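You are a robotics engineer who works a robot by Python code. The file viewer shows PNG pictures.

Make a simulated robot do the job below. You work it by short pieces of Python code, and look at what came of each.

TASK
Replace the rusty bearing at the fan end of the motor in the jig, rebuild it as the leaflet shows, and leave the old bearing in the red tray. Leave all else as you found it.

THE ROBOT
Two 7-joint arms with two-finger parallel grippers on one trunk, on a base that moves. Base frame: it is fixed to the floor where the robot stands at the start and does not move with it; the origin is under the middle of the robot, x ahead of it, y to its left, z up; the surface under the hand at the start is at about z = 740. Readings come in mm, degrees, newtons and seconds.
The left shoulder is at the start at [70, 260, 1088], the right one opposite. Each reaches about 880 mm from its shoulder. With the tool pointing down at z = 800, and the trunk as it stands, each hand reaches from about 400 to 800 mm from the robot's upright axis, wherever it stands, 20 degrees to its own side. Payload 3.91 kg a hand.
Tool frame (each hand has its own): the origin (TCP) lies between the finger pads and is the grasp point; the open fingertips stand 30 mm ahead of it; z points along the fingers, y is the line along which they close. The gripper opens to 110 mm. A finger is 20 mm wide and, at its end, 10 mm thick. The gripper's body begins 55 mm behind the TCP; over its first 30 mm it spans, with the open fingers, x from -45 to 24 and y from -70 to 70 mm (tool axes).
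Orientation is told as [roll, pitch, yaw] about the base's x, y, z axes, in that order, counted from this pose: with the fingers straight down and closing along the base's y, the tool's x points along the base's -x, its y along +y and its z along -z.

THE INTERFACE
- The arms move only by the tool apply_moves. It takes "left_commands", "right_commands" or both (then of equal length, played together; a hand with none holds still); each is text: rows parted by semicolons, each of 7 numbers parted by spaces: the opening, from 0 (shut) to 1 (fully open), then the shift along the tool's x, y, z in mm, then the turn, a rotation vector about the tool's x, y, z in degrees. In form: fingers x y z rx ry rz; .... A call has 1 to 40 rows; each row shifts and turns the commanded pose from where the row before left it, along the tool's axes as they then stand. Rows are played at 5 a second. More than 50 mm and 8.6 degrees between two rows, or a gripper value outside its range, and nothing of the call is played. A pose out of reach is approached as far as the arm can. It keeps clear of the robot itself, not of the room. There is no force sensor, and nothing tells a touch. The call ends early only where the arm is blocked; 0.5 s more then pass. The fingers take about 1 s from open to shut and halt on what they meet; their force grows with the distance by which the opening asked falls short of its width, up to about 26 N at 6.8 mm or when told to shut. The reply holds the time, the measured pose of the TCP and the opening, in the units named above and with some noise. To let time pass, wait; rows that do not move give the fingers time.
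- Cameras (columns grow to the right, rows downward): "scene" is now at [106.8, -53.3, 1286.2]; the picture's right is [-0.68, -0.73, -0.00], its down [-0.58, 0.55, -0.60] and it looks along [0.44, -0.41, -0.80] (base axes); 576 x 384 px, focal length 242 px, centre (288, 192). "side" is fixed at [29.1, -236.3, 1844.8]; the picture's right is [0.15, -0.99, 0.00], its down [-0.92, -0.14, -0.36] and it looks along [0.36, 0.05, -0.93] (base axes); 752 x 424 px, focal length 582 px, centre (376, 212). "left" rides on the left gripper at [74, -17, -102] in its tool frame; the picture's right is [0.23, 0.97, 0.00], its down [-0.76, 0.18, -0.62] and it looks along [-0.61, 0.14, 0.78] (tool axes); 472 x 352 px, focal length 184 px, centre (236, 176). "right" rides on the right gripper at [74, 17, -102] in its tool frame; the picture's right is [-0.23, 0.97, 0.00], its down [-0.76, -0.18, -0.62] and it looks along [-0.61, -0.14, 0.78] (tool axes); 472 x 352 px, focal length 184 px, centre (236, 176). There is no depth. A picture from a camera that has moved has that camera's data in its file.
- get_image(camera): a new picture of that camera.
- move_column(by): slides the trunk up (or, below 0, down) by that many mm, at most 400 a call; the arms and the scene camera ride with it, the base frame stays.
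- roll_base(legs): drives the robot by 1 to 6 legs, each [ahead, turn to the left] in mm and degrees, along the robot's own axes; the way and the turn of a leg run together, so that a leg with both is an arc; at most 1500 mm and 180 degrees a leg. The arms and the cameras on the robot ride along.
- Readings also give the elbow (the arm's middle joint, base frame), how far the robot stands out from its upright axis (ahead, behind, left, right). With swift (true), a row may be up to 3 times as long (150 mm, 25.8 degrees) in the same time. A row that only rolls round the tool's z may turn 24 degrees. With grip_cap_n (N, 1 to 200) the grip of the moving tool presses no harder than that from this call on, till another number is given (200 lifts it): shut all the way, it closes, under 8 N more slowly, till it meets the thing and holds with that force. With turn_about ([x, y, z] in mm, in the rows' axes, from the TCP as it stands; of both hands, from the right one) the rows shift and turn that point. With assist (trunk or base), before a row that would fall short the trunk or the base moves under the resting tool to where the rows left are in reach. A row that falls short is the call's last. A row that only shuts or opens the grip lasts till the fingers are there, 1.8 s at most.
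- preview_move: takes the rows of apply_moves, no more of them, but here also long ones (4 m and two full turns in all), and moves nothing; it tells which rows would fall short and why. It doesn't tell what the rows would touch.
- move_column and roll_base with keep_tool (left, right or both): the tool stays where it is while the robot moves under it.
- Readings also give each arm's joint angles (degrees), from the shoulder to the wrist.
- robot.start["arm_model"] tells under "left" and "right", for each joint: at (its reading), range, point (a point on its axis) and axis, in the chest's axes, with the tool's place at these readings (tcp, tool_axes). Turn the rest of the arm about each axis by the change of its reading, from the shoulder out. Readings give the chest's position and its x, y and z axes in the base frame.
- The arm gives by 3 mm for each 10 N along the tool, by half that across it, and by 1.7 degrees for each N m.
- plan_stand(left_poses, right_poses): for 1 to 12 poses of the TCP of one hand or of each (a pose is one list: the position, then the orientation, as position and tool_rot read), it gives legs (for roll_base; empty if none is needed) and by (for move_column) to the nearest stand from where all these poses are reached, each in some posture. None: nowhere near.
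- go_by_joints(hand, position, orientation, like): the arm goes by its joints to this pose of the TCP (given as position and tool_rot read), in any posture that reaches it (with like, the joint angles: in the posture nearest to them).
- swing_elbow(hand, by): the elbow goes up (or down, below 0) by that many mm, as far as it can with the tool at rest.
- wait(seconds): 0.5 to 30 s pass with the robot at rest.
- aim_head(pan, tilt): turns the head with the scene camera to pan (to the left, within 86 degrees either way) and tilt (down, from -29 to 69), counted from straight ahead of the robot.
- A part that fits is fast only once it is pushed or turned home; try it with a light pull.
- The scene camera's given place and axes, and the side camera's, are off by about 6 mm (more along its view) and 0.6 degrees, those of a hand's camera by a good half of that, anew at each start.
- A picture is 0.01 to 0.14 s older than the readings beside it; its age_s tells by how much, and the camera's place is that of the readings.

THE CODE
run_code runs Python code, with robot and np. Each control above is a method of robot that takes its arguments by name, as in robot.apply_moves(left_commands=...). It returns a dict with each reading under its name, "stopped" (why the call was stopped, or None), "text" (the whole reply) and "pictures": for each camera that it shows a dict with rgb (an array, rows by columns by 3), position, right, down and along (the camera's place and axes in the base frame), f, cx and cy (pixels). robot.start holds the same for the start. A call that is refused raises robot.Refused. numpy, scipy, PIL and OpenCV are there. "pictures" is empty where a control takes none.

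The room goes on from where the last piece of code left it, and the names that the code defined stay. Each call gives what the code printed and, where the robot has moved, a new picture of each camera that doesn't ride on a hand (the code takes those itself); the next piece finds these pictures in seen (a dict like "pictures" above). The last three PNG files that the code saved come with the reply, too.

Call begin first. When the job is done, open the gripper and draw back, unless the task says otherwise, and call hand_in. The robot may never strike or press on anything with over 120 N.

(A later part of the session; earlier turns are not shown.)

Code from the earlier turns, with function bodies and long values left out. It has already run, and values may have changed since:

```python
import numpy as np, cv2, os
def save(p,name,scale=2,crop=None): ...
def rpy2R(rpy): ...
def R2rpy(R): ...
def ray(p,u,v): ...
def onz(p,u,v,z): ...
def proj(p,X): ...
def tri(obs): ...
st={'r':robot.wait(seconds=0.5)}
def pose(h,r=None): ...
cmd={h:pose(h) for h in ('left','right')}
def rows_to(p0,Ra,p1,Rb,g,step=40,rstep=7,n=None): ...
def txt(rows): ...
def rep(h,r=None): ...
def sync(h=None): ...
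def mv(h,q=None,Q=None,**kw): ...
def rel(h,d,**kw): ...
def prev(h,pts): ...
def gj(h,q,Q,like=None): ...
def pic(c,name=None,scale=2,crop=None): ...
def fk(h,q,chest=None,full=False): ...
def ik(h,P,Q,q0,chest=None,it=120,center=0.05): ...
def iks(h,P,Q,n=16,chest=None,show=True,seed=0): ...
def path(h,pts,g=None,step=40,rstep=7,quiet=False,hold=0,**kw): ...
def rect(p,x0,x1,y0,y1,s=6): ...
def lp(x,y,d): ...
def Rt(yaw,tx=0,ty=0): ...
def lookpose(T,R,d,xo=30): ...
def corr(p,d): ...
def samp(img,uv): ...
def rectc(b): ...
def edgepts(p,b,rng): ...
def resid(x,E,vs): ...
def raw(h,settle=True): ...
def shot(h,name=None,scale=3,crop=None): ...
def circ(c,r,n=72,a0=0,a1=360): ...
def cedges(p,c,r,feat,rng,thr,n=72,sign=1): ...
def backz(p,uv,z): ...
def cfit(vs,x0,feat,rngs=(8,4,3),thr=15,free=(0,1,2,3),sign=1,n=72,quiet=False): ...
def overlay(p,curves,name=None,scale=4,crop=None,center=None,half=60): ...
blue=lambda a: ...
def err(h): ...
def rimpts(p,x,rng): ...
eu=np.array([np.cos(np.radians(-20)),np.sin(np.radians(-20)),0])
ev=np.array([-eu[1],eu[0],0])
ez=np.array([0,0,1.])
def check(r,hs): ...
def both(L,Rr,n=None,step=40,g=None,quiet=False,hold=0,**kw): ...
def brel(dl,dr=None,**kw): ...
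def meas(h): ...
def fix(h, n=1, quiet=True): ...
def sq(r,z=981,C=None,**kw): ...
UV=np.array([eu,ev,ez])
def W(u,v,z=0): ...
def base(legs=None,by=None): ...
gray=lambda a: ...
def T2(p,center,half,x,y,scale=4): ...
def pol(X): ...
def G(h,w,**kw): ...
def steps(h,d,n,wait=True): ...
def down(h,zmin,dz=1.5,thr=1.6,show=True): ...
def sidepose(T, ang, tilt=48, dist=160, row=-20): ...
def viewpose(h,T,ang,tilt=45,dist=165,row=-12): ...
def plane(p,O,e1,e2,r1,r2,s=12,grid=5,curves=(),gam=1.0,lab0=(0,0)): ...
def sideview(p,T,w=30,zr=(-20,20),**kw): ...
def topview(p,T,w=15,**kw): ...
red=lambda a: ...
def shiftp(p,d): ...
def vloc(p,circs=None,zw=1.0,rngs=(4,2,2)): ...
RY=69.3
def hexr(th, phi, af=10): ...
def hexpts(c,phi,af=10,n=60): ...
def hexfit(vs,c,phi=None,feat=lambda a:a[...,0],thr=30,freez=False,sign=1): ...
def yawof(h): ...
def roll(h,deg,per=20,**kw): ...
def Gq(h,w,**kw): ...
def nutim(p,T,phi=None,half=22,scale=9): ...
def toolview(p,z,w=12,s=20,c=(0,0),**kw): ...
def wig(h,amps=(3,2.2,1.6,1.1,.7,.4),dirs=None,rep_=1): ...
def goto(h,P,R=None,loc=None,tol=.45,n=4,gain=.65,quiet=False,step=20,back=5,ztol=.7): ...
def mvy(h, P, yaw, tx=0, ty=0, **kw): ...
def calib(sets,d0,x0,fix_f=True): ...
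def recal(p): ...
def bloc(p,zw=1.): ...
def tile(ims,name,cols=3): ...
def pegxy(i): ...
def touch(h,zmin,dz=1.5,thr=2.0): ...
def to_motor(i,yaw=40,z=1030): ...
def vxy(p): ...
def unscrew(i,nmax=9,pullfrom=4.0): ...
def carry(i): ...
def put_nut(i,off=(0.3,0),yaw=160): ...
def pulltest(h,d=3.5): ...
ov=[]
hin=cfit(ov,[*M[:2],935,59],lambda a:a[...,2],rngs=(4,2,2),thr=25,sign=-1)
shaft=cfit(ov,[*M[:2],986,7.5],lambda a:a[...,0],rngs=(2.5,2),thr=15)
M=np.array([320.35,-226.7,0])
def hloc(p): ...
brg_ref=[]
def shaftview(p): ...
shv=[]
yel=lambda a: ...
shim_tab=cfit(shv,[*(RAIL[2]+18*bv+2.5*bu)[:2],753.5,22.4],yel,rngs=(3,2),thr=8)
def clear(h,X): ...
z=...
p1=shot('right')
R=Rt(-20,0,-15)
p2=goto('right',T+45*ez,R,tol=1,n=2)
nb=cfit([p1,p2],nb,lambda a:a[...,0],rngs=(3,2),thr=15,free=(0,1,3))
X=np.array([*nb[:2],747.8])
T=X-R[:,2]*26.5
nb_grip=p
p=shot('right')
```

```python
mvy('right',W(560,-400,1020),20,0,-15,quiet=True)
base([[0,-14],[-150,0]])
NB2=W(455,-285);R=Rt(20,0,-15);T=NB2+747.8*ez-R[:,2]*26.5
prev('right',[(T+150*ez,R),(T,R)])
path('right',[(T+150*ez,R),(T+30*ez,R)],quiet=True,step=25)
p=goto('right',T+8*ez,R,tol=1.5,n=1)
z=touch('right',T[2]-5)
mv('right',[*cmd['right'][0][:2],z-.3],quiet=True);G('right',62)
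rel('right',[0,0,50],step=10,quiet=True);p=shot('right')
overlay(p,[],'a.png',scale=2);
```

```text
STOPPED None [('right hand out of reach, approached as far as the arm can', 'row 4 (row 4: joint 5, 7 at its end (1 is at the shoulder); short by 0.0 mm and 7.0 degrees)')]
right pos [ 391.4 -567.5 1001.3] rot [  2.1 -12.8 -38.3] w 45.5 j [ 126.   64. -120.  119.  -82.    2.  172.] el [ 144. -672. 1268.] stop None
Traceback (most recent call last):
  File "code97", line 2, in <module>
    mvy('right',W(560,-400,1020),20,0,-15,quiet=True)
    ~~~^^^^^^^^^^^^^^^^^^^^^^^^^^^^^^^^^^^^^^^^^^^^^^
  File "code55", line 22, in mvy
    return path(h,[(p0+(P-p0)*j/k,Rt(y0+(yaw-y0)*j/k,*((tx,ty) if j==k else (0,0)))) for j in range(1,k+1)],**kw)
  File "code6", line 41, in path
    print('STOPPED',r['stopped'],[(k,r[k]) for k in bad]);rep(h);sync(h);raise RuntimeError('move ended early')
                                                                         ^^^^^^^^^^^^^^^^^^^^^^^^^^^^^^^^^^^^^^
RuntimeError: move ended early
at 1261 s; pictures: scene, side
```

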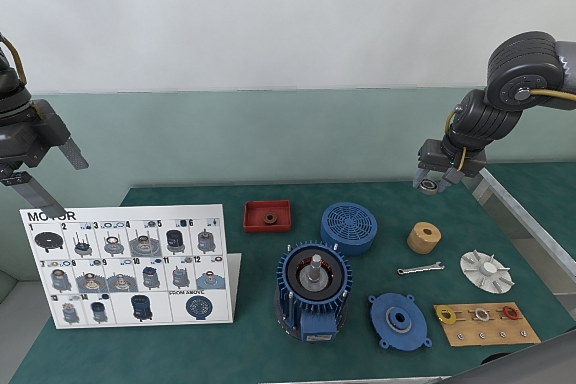

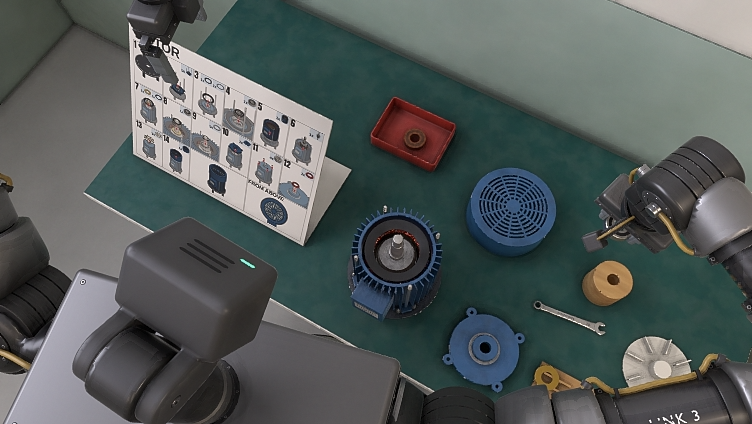

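```python
st['r']=robot.wait(seconds=.5);sync('right')
mv('right',W(560,-400,1020),Rt(20,0,-15))
base([[0,-14],[-150,0]])
NB2=W(455,-285);R=Rt(20,0,-15);T=NB2+747.8*ez-R[:,2]*26.5
prev('right',[(T+150*ez,R),(T,R)])
path('right',[(T+150*ez,R),(T+30*ez,R)],quiet=True,step=25)
p=goto('right',T+8*ez,R,tol=1.5,n=1)
z=touch('right',T[2]-5)
mv('right',[*cmd['right'][0][:2],z-.3],quiet=True);G('right',62)
rel('right',[0,0,50],step=10,quiet=True);p=shot('right')
overlay(p,[],'a.png',scale=2);
```

```text
right pos [ 387.9 -567.3 1020.1] rot [ -0.2 -15.1  19.9] w 45.5 j [ 129.   71. -119.  116.  -78.   10.  107.] el [ 107. -685. 1258.] stop None
   err [-1.52  0.11  0.1 ] [-0.15 -0.16 -0.15]
robot uv [-136.91  -48.66 1174.8 ] [-145.6, -1.6, -21.7] [array([ 1.14, -1.82, -1.85,  0.06, -0.13, -0.16]), array([-1.06,  0.29,  0.45, -0.18, -0.12, -0.27])]
every row is in reach
right at [ 323.64 -425.78  781.4 ] err [-0.44 -0.89 -0.6 ] [-0.18 -0.09 -0.27] it 1
[(779.9, 779.7), (778.4, 778.2), (776.9, 776.7), (775.4, 775.0), (773.9, 775.0), (772.4, 774.9)] [-0.44 -1.02  2.5   0.19 -0.25 -0.27]
right grip 62 -> 62.7 err [-0.34 -0.62  0.7  -0.09 -0.03 -0.23]
at 1283 s; pictures: scene, side, a.png
```

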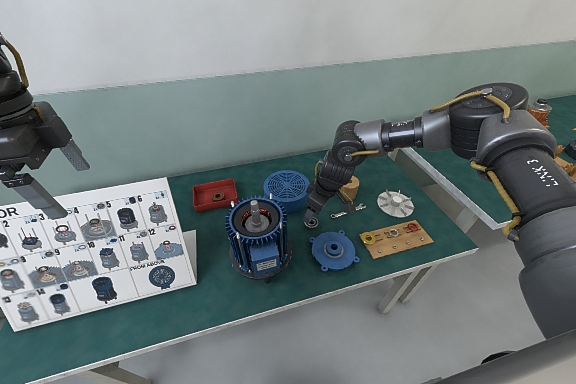

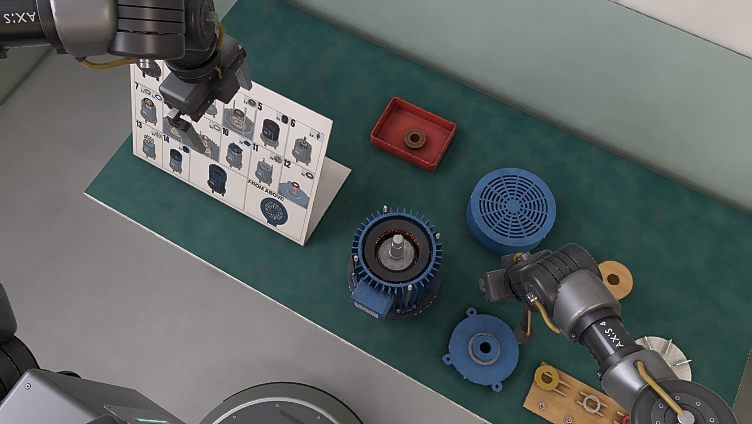

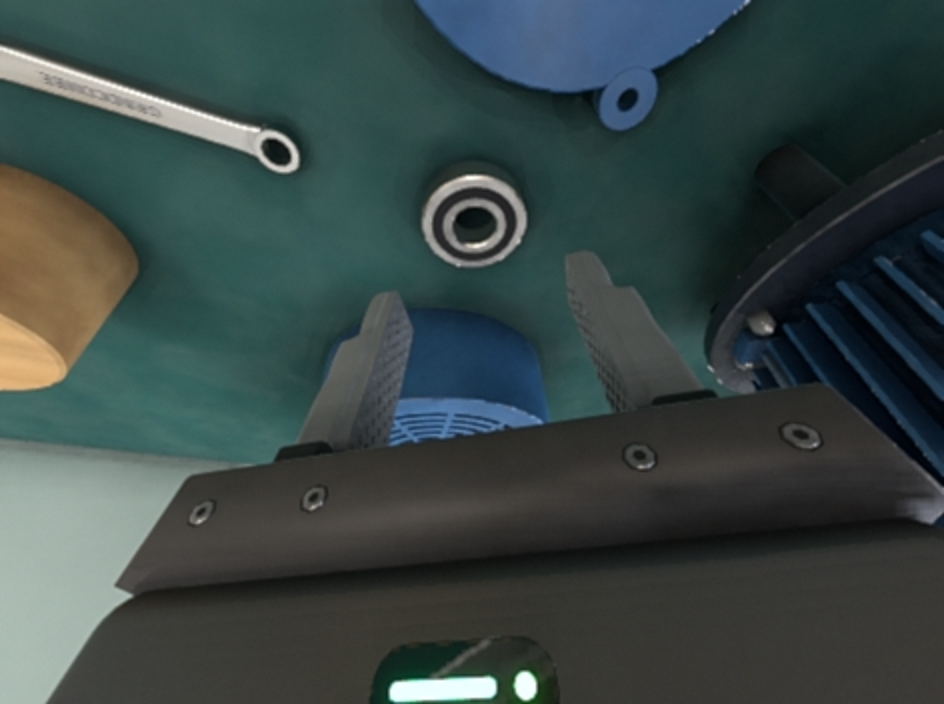

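```python
nb_view=p
path('right',[(W(420,-290,950),Rt(50)),(W(380,-230,1050),Rt(70))],quiet=True,g=1)
ov2=[]
for yaw in (70,160,250):
    mvy('right',lookpose(M+950*ez,Rt(yaw),72,10),yaw,quiet=True);ov2.append(shot('right'))
mvy('right',M+1030*ez,160,quiet=True)
hin2=cfit(ov2,hin,lambda a:a[...,2],rngs=(3,2),thr=25,sign=-1)
ovc=[shiftp(p,hloc(p)[0]) for p in ov2];print([hloc(p)[0] for p in ov2])
shaft2=cfit(ovc,shaft,lambda a:a[...,0],rngs=(2.5,2),thr=15)
print(cfit([shiftp(p,hloc(p)[0]) for p in ov],shaft,lambda a:a[...,0],rngs=(2.5,2),thr=15,quiet=True))
bafin=cfit(ovc,[*M[:2],924,37.5],lambda a:a[...,2],rngs=(4,2,2),thr=8,sign=-1)
rotor=cfit(ovc,[*M[:2],905,30],lambda a:a[...,2],rngs=(4,2,2),thr=25)
tile([overlay(c,[circ(bafin[:3],bafin[3]),circ([*M[:2],921],12.5)],center=M+935*ez,half=60,scale=5) for c in ovc],'a.png',3)
```

```text
fit [ 319.69 -226.42  934.32   59.26] n [72, 71, 71] med res 0.3248266251299867
[array([1.23, 0.12, 0.44]), array([-0.01, -0.4 ,  1.1 ]), array([ 0.15, -0.25,  0.07])]
fit [ 319.93 -226.57  986.58    7.29] n [72, 72, 72] med res 0.15307281784225202
[ 320.25 -226.24  986.63    7.36]
fit [ 320.21 -226.6   925.46   37.81] n [59, 58, 58] med res 0.1633228188103999
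fit [ 320.12 -226.61  910.95   29.28] n [62, 62, 63] med res 0.0828645390037579
at 1298 s; pictures: scene, side, a.png
```

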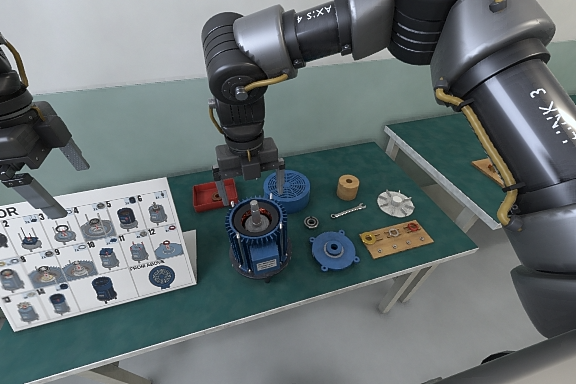

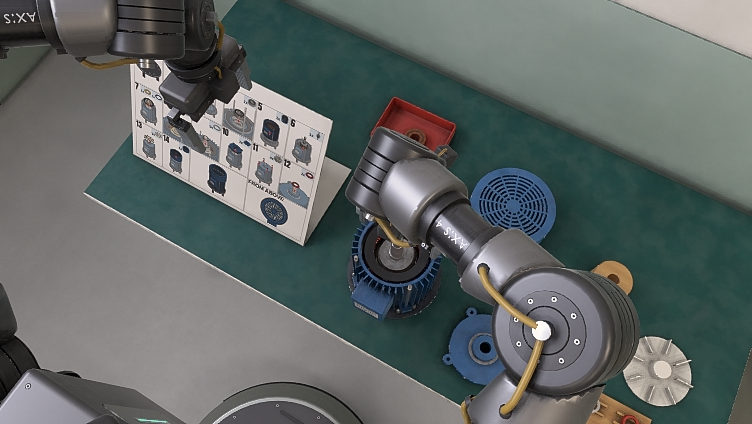

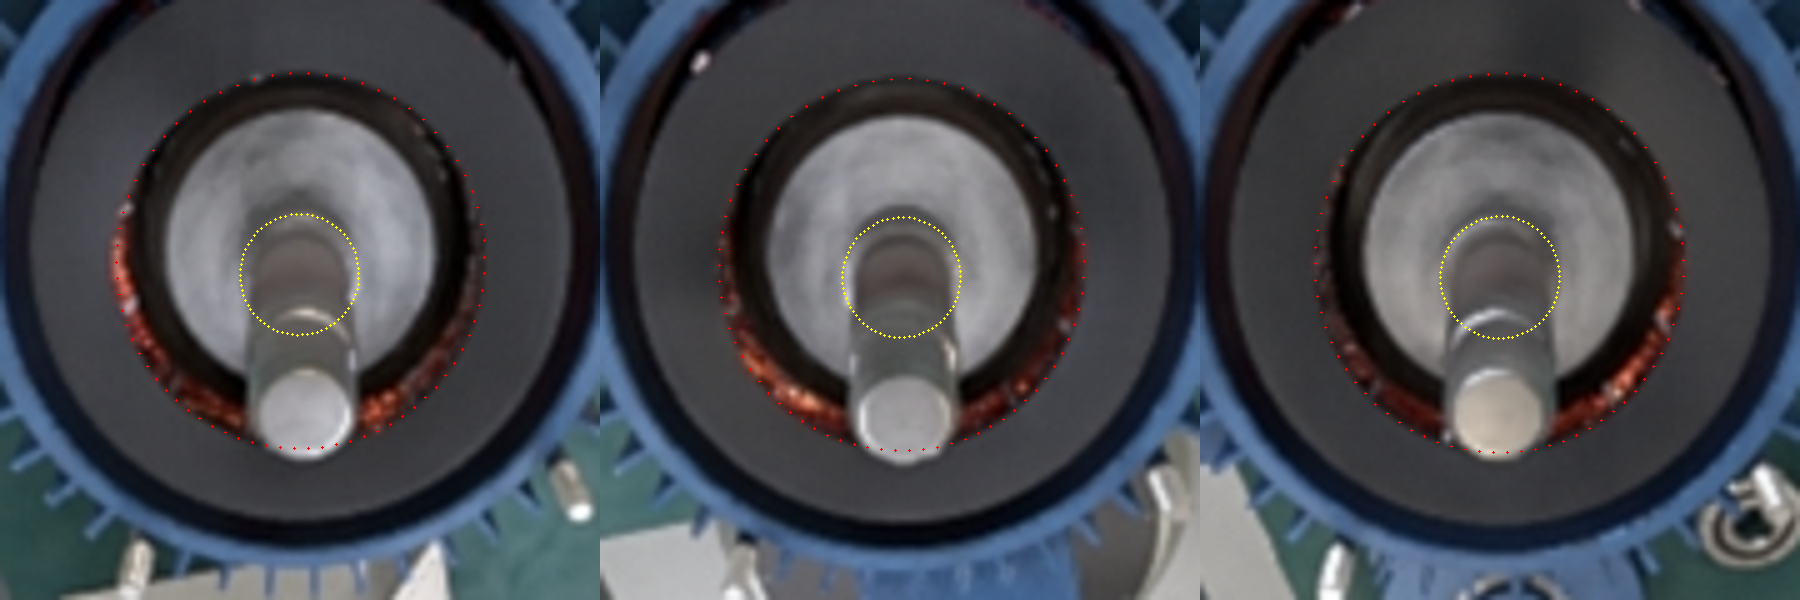

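```python
M=np.array([320.15,-226.55,0])
shim_tab=cfit(shv,[*shim_tab[:2],754,22.5],yel,rngs=(3,2),thr=8,free=(0,1,3))
SH=np.array([*shim_tab[:2],0])
mvy('right',W(350,-330,1030),RY,quiet=True,g=53/110)
mv('right',SH+830*ez,quiet=True)
def cloc(c,feat,thr,sign=1): return lambda p: vloc(p,[(c,feat,thr,sign)],zw=10.,rngs=(4,2,2))
p=goto('right',SH+792*ez,Rt(RY),loc=cloc(shim_tab,yel,8),tol=.5)
mv('right',SH+779.5*ez,step=4)
G('right',0,grip_cap_n=200)
p0=shot('right');rel('right',[0,0,15],step=4,quiet=True);rel('right',[0,0,60],step=15,quiet=True);p=shot('right');print(p0['P'],p['w'])
shim_z=p0['P'][2]-754
tile([toolview(q,shim_z,w=30,s=10,grid=5) for q in (p0,p)],'a.png')
```

```text
fit [ 175.87 -524.9   754.     22.94] n [65, 65] med res 0.3511850006741284
right at [ 175.87 -524.9   792.  ] err [ 0.13  0.04 -0.26] [0.1  0.07 0.29] it 2
right pos [ 173.5 -525.7  778.4] rot [ 0.1 -0.1 69.6] w 53.0 j [  92.   46. -121.   99.  -60.   -3.   50.] el [ -11. -608. 1163.] stop None
   err [-2.37 -0.8  -1.1 ] [0.13 0.06 0.3 ]
right grip 0 -> 42.8 err [-1.67 -0.4   0.8   0.13  0.06  0.3 ]
[ 174.43 -525.84  780.08] 42.8
at 1312 s; pictures: scene, side, a.png
```

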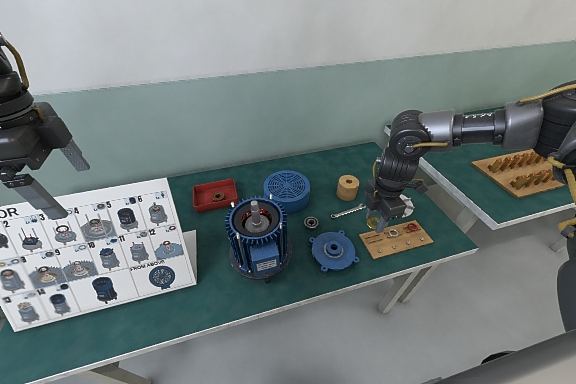

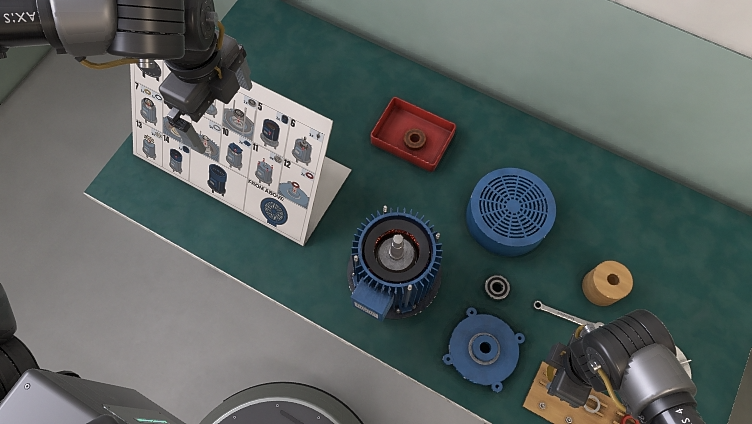

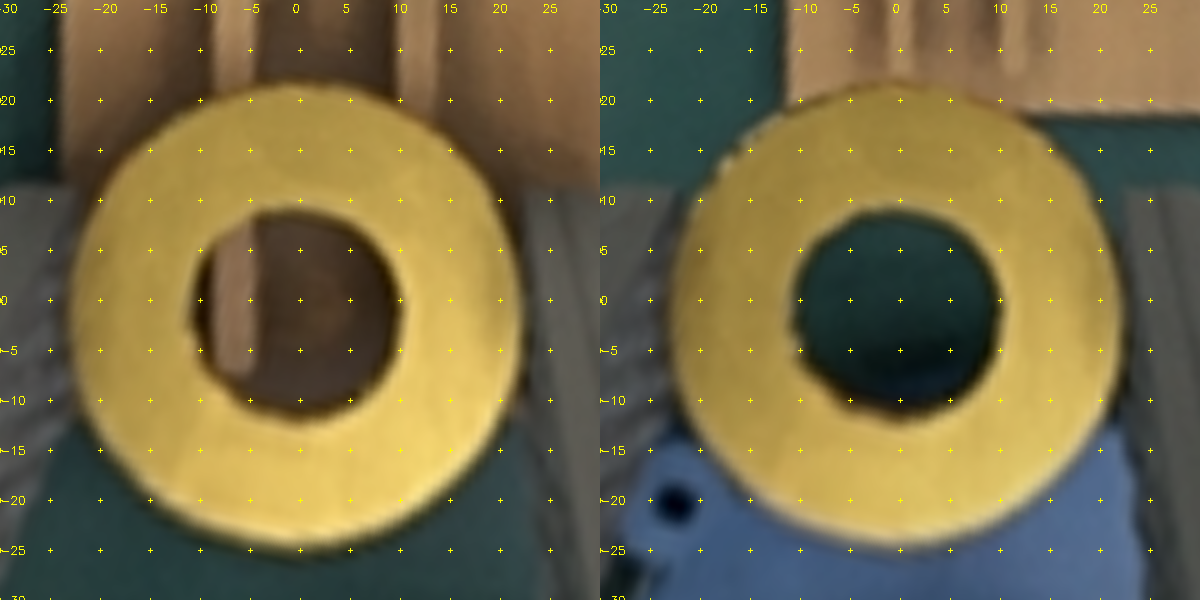

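```python
def intool(p,yaw=160):
    # the same picture, in a frame at the TCP with the axes of a hand at this yaw (z up)
    A=Rt(yaw)@p['Q'].T;q=dict(p);q['position']=A@(p['position']-p['P'])
    for k in ('right','down','along'): q[k]=A@p[k]
    return q
q=intool(p)
sh_in=cfit([q],[-1.3,0.7,-shim_z,10.5],lambda a:a[...,0],rngs=(3,2),thr=25,sign=-1,free=(0,1,3))
sh_out=cfit([q],[-1.3,0.7,-shim_z,22.8],lambda a:a[...,0],rngs=(3,2),thr=25,free=(0,1,3))
off=np.array([*sh_in[:2],0])
path('right',[(SH+900*ez,None),(W(350,-300,1040),Rt(110)),(M-off+1040*ez,Rt(160))],quiet=True,step=20)
def pair(p,zt,r1,r2=7.35,ztop=986.6,w=18):
    return topview(p,M+ztop*ez,w,s=14,grid=5,curves=[circ(M+ztop*ez,r2)])
p=goto('right',M-off+(986.6+shim_z+4)*ez,Rt(160),loc=hloc,tol=.4)
ims=[pair(p,0,0)]
mv('right',M-off+(986.6+shim_z)*ez,quiet=True,step=2);p=shot('right');p=shiftp(p,hloc(p)[0]);print(p['P']+off-M)
ims.append(pair(p,0,0))
a=cfit([p],[*M[:2],986.6,7.3],lambda a:a[...,2],rngs=(2,2),thr=10,free=(0,1,3));b_=cfit([p],[*M[:2],p['P'][2]-shim_z,10.5],lambda a:a[...,0]-a[...,2],rngs=(2,2),thr=15,sign=-1,free=(0,1,3))
tile(ims,'a.png')
```

```text
fit [ -1.25   0.74 -26.08  10.54] n [72] med res 0.100643044126981
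fit [ -1.3    0.95 -26.08  22.73] n [62] med res 0.16473849894067527
right at [ 321.4  -227.29 1016.68] err [-0.03 -0.28 -0.16] [0.04 0.13 0.  ] it 2
[   0.32   -0.17 1013.12]
fit [ 320.43 -226.64  986.6     7.16] n [72] med res 0.11659486845476241
fit [ 320.58 -226.59  987.05   10.32] n [72] med res 0.11975032955704457
at 1323 s; pictures: scene, side, a.png
```

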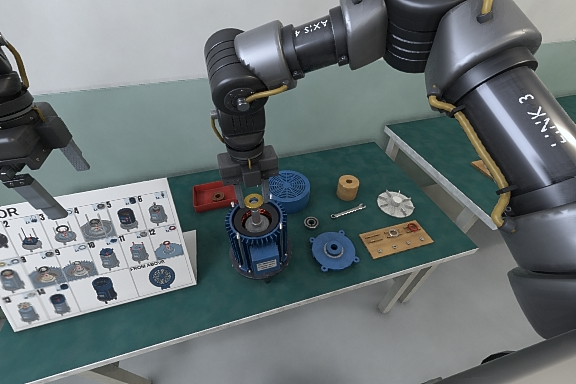

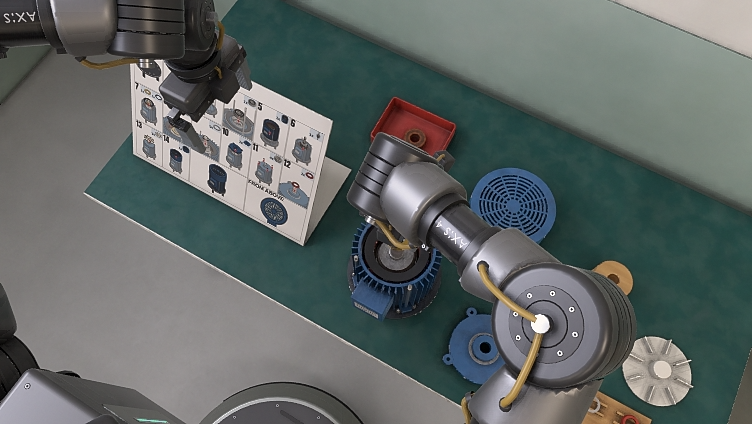

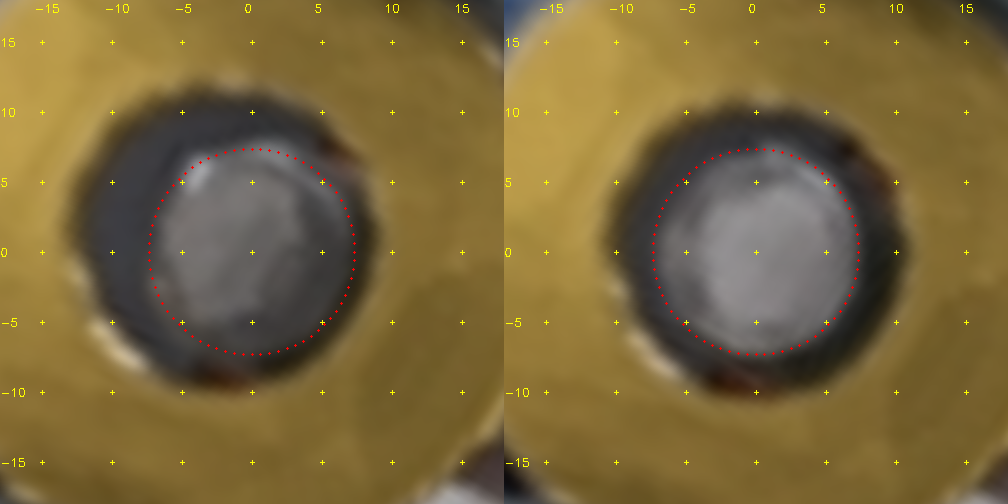

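```python
def descend(zs,off,zplane,w=30,thr=2.0,step=1.5,s=5,loc=hloc):
    ims=[]
    for z in zs:
        mv('right',[*cmd['right'][0][:2],z],quiet=True,step=step);p=shot('right');d=loc(p)[0];e=p['P']+d+off-M
        print(z,e,'dz %.1f'%(p['P'][2]-z),p['w']);ims.append(toolview(p,zplane,w=w,s=s,grid=10))
        if p['P'][2]-z>thr: print('lagging');break
    tile(ims,'a.png',5);return p
p=descend([1000,995,992,989,986,980,972,964,956,951],off,shim_z)
```

```text
1000 [  -0.03   -0.13 1000.53] dz 0.9 42.8
995 [ -0.17  -0.51 995.94] dz 0.5 42.8
992 [ -0.1   -0.29 992.57] dz 0.5 42.8
989 [  0.36   0.27 990.21] dz 1.9 42.8
986 [  0.01   0.42 988.57] dz 2.3 42.8
lagging
at 1331 s; pictures: scene, side, a.png
```

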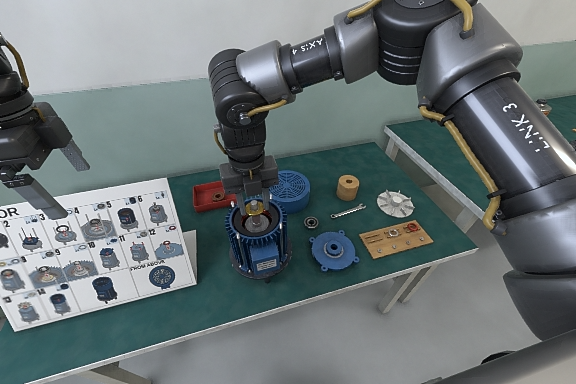

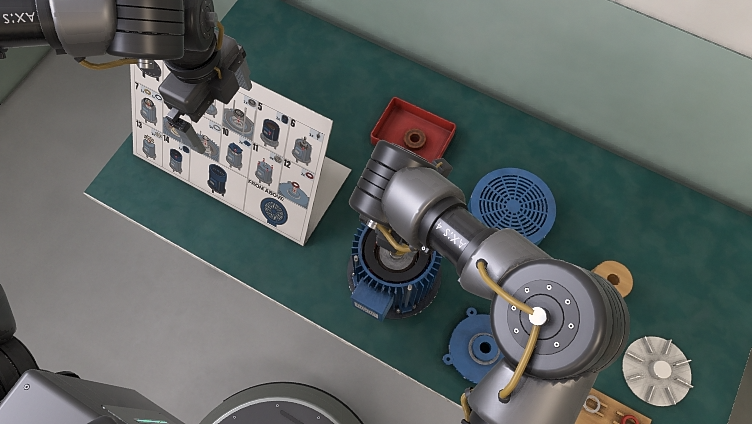

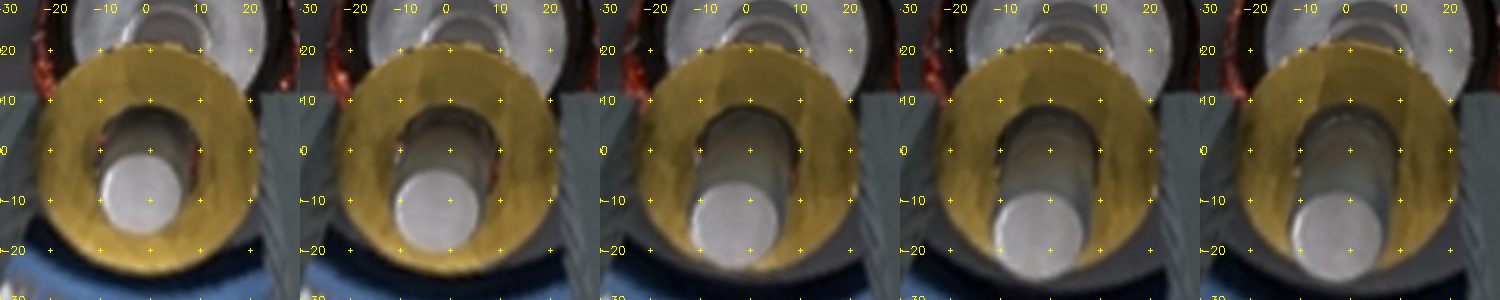

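```python
wig('right',amps=(1.0,.7),dirs=[np.array([1.,0,0]),np.array([0,1.,0])]);p=shot('right');print(p['P']+hloc(p)[0]+off-M)
p=descend([984,982,978,972,964,956,951],off,shim_z,thr=2.6)
```

```text
[ -0.66   0.24 987.15]
984 [ -0.75   0.07 986.39] dz 2.5 42.8
982 [ -0.66   0.26 984.18] dz 2.2 42.8
978 [ -0.59   0.46 980.16] dz 2.4 42.8
972 [ -0.74   0.22 974.59] dz 2.3 42.8
964 [ -0.67   0.46 966.28] dz 1.9 42.8
956 [ -0.93   0.04 958.17] dz 2.2 42.8
951 [ -0.79   0.56 953.39] dz 2.3 42.8
at 1344 s; pictures: scene, side, a.png
```

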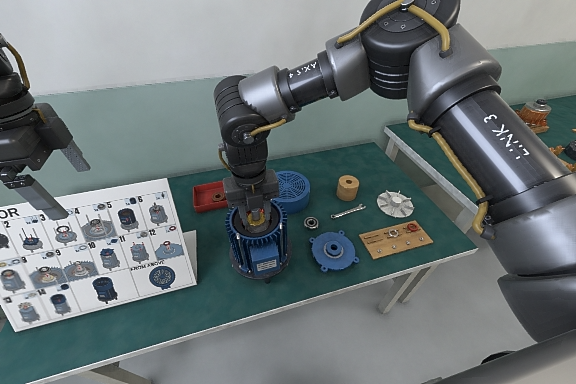

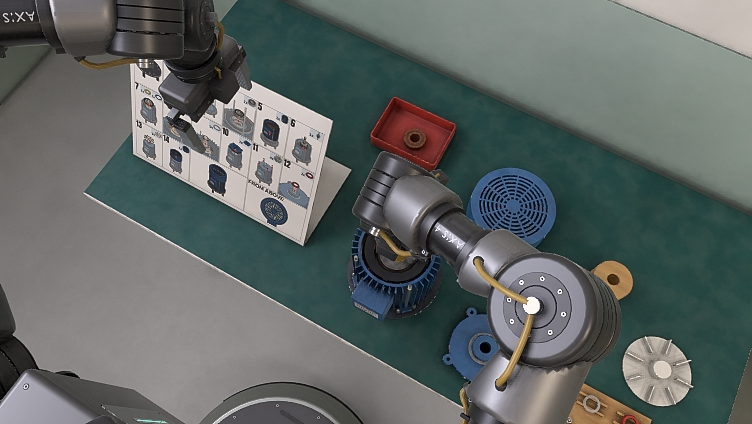

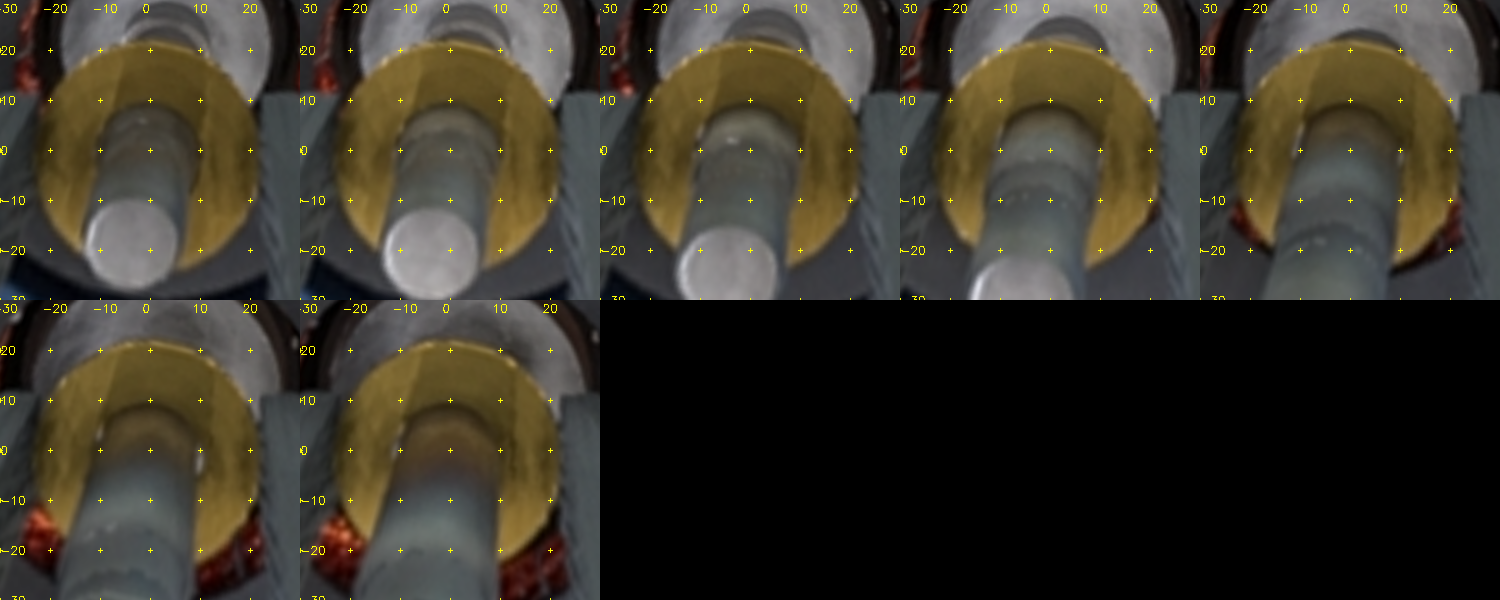

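```python
cmd['right']=(cmd['right'][0]+[0,0,2.2],cmd['right'][1])
z=touch('right',944,dz=1.2,thr=2.0)
p0=shot('right');print(p0['P']+hloc(p0)[0],'shim top',p0['P'][2]-shim_z)
mv('right',[*cmd['right'][0][:2],z-.4],quiet=True);G('right',48)
rel('right',[0,0,20],step=4,quiet=True);rel('right',[0,0,55],quiet=True,g=60/110)
sv2=[]
for yaw in (160,70,250):
    mvy('right',lookpose(M+950*ez,Rt(yaw),72,10),yaw,quiet=True);p=shot('right');sv2.append(shiftp(p,hloc(p)[0]))
mvy('right',M+1040*ez,160,quiet=True)
print(cfit(sv2,[*M[:2],922.8,22.6],yel,rngs=(3,2),thr=10))
tile([overlay(c,[circ([*M[:2],922.8],22.6)],center=M+935*ez,half=60,scale=5) for c in sv2],'a.png',3)
```

```text
[(952.0, 952.3), (950.8, 949.8), (949.6, 949.4), (948.4, 948.3), (947.2, 947.2), (946.0, 946.8), (944.8, 946.6), (944.0, 946.5)] [ 0.    0.59  2.5   0.13  0.06 -0.  ]
[ 320.43 -226.96  946.31] shim top 920.3158994038371
right grip 48 -> 48.0 err [-0.1   0.09  0.2   0.2   0.25  0.1 ]
fit [ 320.9  -227.4   923.15   21.69] n [61, 58, 60] med res 0.40623589708541274
[ 320.9  -227.4   923.15   21.69]
at 1370 s; pictures: scene, side, a.png
```

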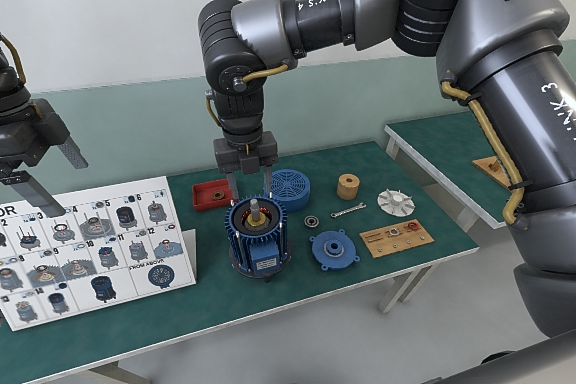

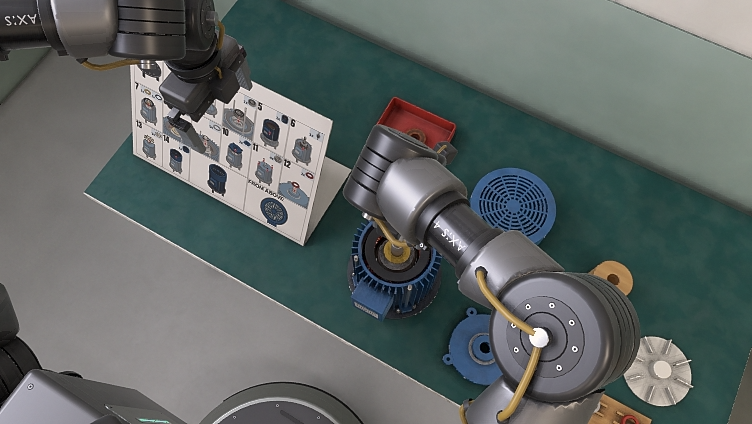

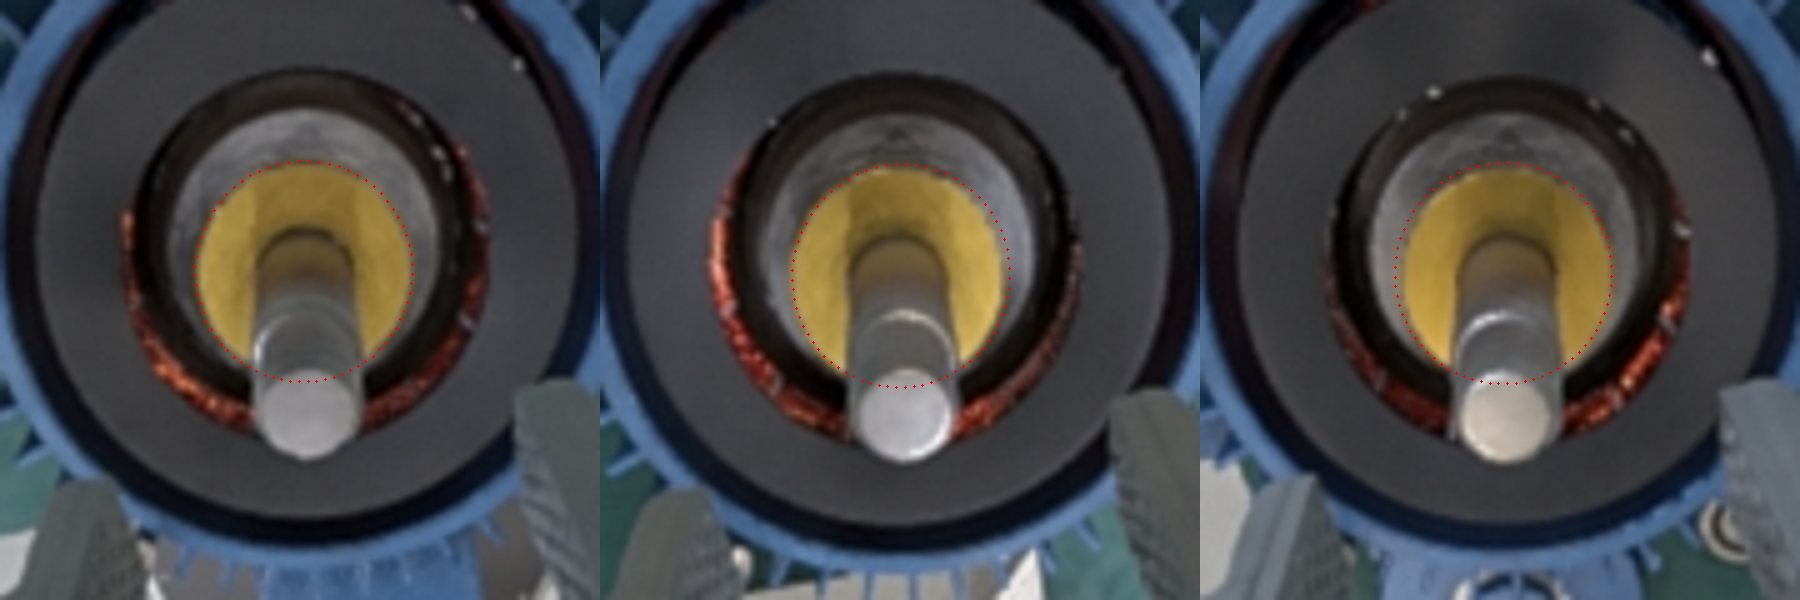

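```python
mvy('right',W(400,-280,1030),30,quiet=True,g=60/110)
nb=cfit([nb_view],[*NB2[:2],754,23.8],lambda a:a[...,0],rngs=(4,2),thr=25,free=(0,1,3))
mv('right',[*nb[:2],830],Rt(30),quiet=True);p=shot('right')
nb=cfit([p],nb,lambda a:a[...,0],rngs=(4,2),thr=25,free=(0,1,3))
p=goto('right',[*nb[:2],792],Rt(30),loc=cloc(nb,lambda a:a[...,0],25),tol=.5)
p=goto('right',[*nb[:2],774.8],Rt(30),tol=1.,n=1,back=3)
G('right',0)
p0=shot('right');rel('right',[0,0,15],step=4,quiet=True);rel('right',[0,0,60],step=15,quiet=True);p=shot('right');print(p0['P'],p['w'])
nb_z=p0['P'][2]-754
q=intool(p)
o1=cfit([q],[0,0,-nb_z,19.3],lambda a:a[...,0],rngs=(2.5,2),thr=25,sign=-1,free=(0,1,3))
o2=cfit([q],[0,0,-nb_z,14],lambda a:a[...,0],rngs=(2.5,2),thr=25,free=(0,1,3))
tile([toolview(q,nb_z,w=30,s=10,grid=5) for q in (p0,p)],'a.png')
```

```text
fit [ 329.25 -425.33  754.     23.71] n [72] med res 0.12216918790351983
fit [ 329.8  -426.02  754.     23.83] n [72] med res 0.13352362628214287
right at [ 329.8  -426.02  792.  ] err [ 0.24 -0.17 -0.52] [ 0.01 -0.04  0.22] it 1
right at [ 329.8  -426.02  774.8 ] err [-1.38 -0.13  0.8 ] [ 0.04 -0.08 -0.25] it 1
right grip 0 -> 46.1 err [-1.1  -0.08  0.5   0.14 -0.04 -0.3 ]
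[ 328.63 -426.25  775.49] 46.1
fit [ -1.6    0.88 -21.49  19.55] n [72] med res 0.04326985859994181
fit [ -1.72   0.91 -21.49  14.5 ] n [72] med res 0.05818952076466655
at 1387 s; pictures: scene, side, a.png
```

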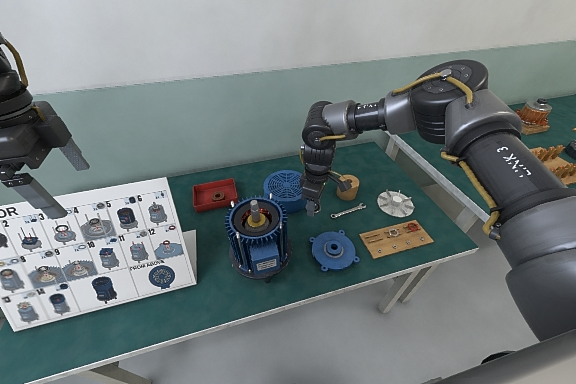

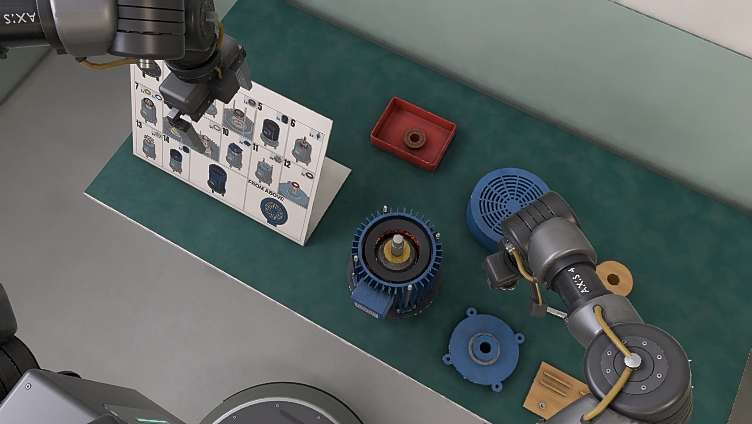

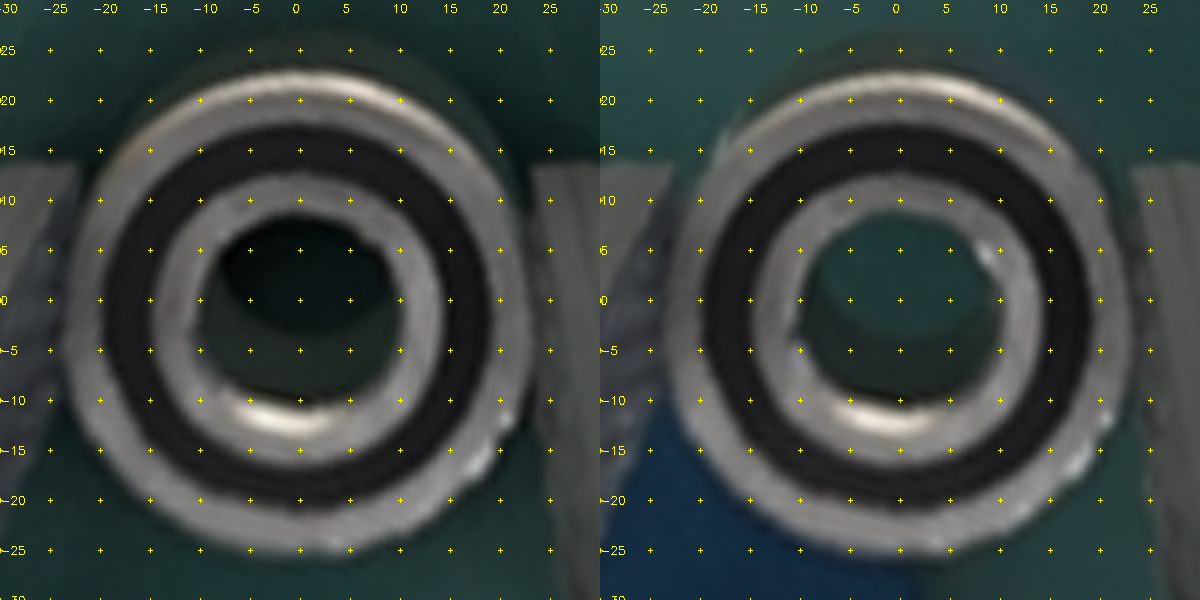

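```python
off=np.array([-1.3,0.7,0])
path('right',[([*cmd['right'][0][:2],1045],None)],quiet=True,step=25)
mvy('right',M-off+1045*ez,160,quiet=True,step=20)
p=goto('right',M-off+1026*ez,Rt(160),loc=hloc,tol=.4)
p=descend([1020,1014,1008],off,nb_z,thr=2.8,s=8)
print(cfit([shiftp(p,hloc(p)[0])],[*M[:2],986.6,7.3],lambda a:a[...,2],rngs=(2,2),thr=10,free=(0,1,3)),cfit([shiftp(p,hloc(p)[0])],[*M[:2],p['P'][2]-nb_z,19.5],lambda a:a[...,0],rngs=(2.5,2),thr=25,sign=-1,free=(0,1,3)))
```

```text
right at [ 321.45 -227.25 1026.  ] err [0.64 0.46 1.06] [-0.04 -0.06  0.11] it 4
1020 [  -0.34   -0.57 1019.89] dz 0.0 46.1
1014 [   0.47    0.46 1013.94] dz -0.0 46.1
1008 [   0.66    0.58 1007.65] dz -0.8 46.1
fit [ 320.57 -226.72  986.6     7.33] n [72] med res 0.03456567055607884
fit [ 320.31 -225.73  985.76   19.63] n [72] med res 0.05268852954113079
[ 320.57 -226.72  986.6     7.33] [ 320.31 -225.73  985.76   19.63]
at 1405 s; pictures: scene, side, a.png
```

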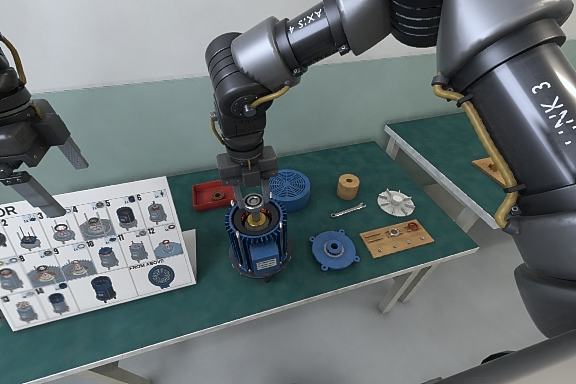

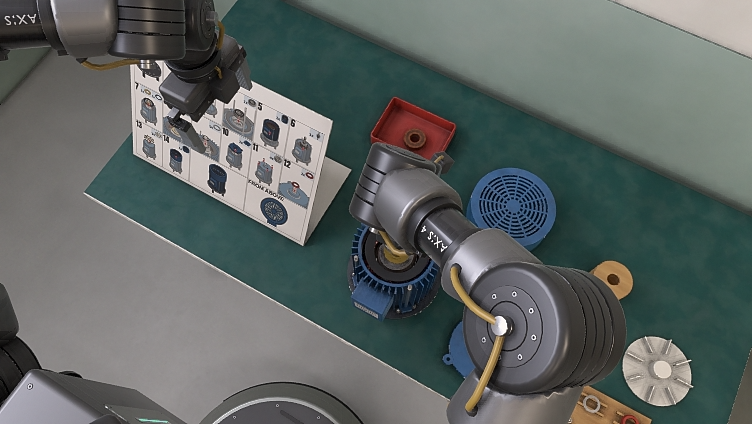

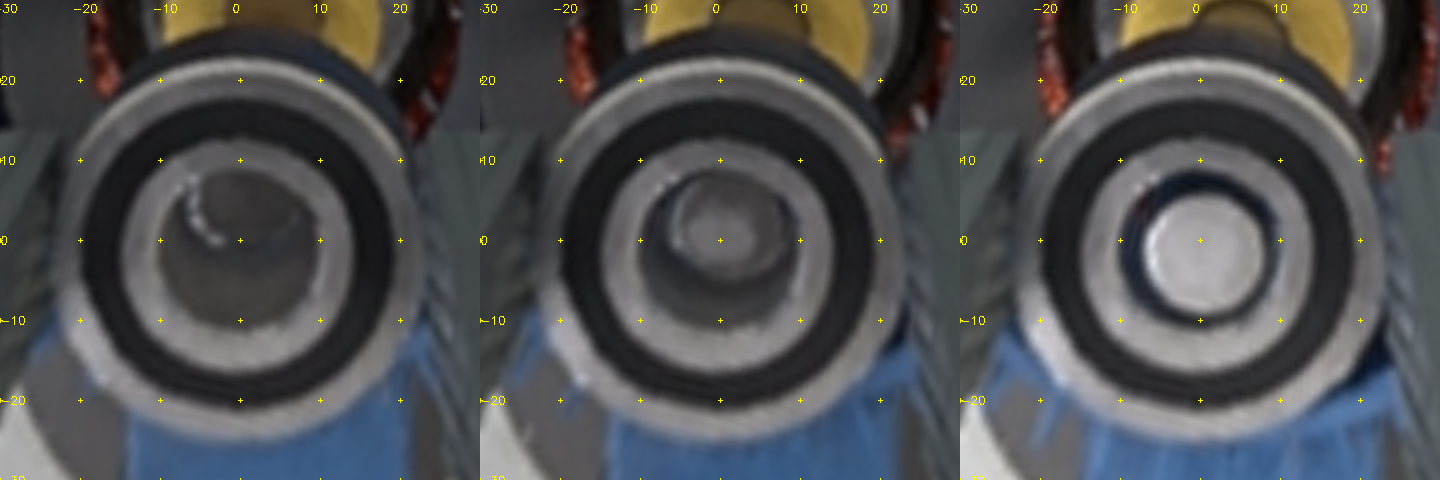

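```python
rel('right',[0.2,-0.8,0],quiet=True)
p=descend([1003,1000,997,994,990,984,976,968,962],off,nb_z,thr=3.0)
```

```text
1003 [   0.33   -1.04 1002.67] dz 0.1 46.1
1000 [  0.22  -0.22 999.5 ] dz 0.1 46.1
997 [  0.3  -0.  997.5] dz 0.2 46.1
994 [ -0.3   -0.39 994.16] dz 0.1 46.1
990 [  0.13  -0.15 989.97] dz 0.4 46.1
984 [ -0.01  -0.42 985.49] dz 1.8 46.1
976 [ -0.17  -0.14 976.79] dz 0.4 46.1
968 [ -0.22  -0.23 969.08] dz 0.0 46.1
962 [  0.02  -0.28 963.28] dz 1.3 46.1
at 1419 s; pictures: scene, side, a.png
```

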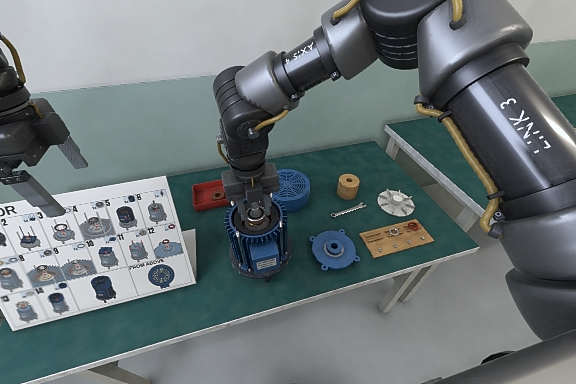

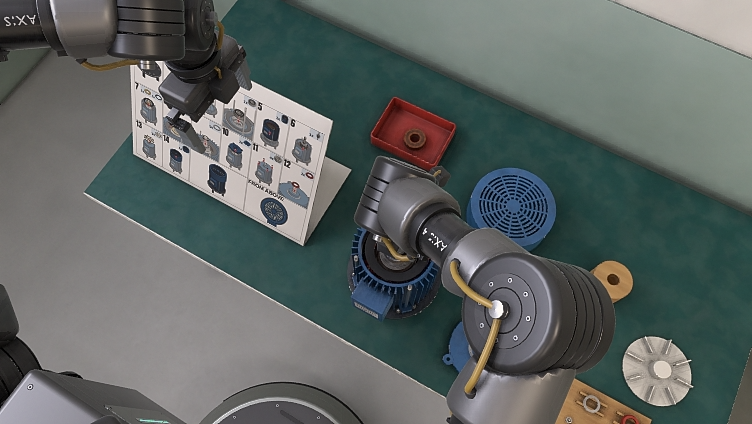

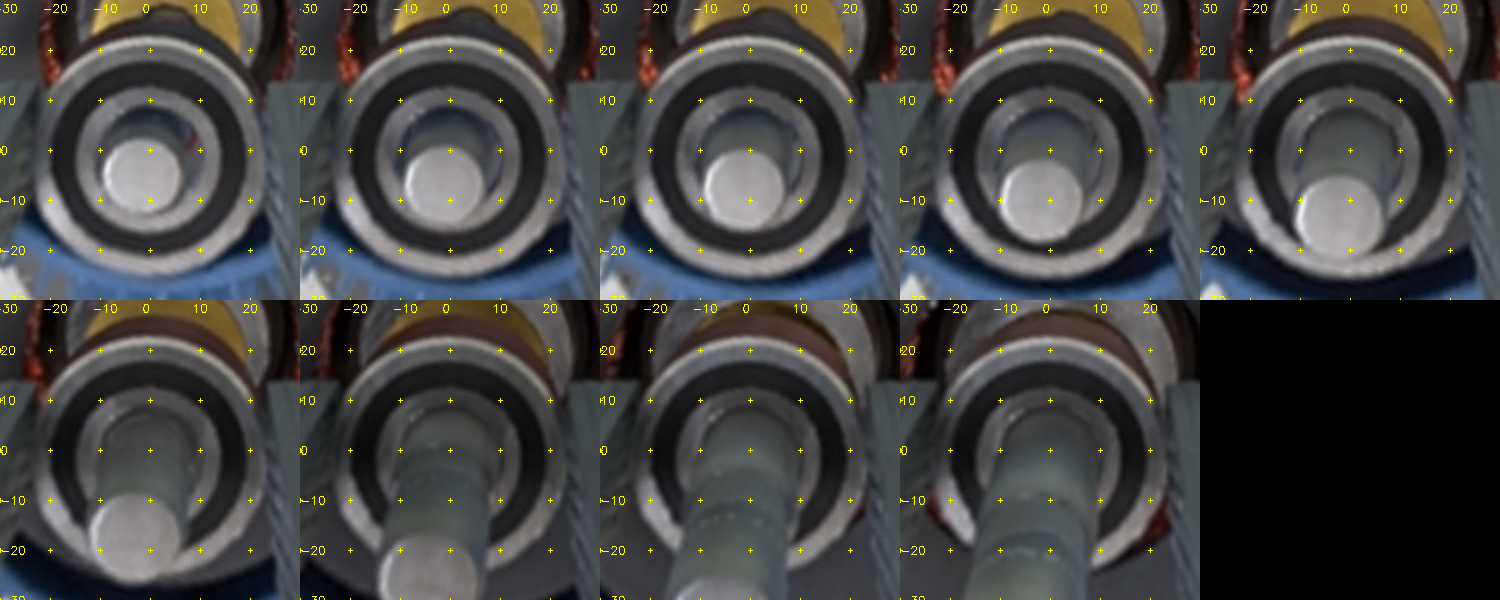

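```python
z=touch('right',951,dz=1.5,thr=4.0)
p0=shot('right');print(p0['P']+hloc(p0)[0])
mv('right',[*cmd['right'][0][:2],z-.5],quiet=True);G('right',52)
rel('right',[0,0,17],step=4,quiet=True);G('right',36)
p=goto('right',M+971*ez,Rt(160),loc=hloc,tol=.8,n=1)
z=touch('right',960,dz=1.5,thr=4.0);p=shot('right');print(p['P']+hloc(p)[0])
mv('right',M+1000*ez,step=6,quiet=True);p=shot('right');p=shiftp(p,hloc(p)[0])
print(cfit([p],[*M[:2],936.6,19.5],lambda a:a[...,0],rngs=(2.5,2),thr=25,sign=-1,free=(0,1,3)))
tile([overlay(q,[circ([*M[:2],936.6],23.6)],center=M+940*ez,half=50,scale=6) for q in (p,brg_ref[0])],'a.png')
```

```text
[(960.5, 960.7), (959.0, 959.4), (957.5, 957.0), (956.0, 958.4), (954.5, 958.4), (953.0, 958.4)] [-0.15  0.95  5.4  -0.07 -0.19  0.1 ]
[ 321.25 -227.45  957.54]
right grip 52 -> 52.2 err [ 0.55 -0.75  0.6   0.06 -0.13  0.1 ]
right grip 36 -> 36.0 err [ 0.95  0.35  0.2   0.06 -0.13  0.1 ]
right at [ 320.15 -226.55  971.  ] err [-0.5  -0.32  0.41] [ 0.03 -0.08  0.1 ] it 1
[(969.5, 969.2), (968.0, 967.4), (966.5, 966.0), (965.0, 965.8), (963.5, 965.8), (962.0, 965.7), (960.5, 965.7)] [ 0.05  1.05  5.2  -0.01 -0.32  0.1 ]
[ 319.83 -225.94  966.54]
fit [ 319.76 -226.58  936.6    19.43] n [58] med res 0.038576627570936495
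[ 319.76 -226.58  936.6    19.43]
at 1442 s; pictures: scene, side, a.png
```

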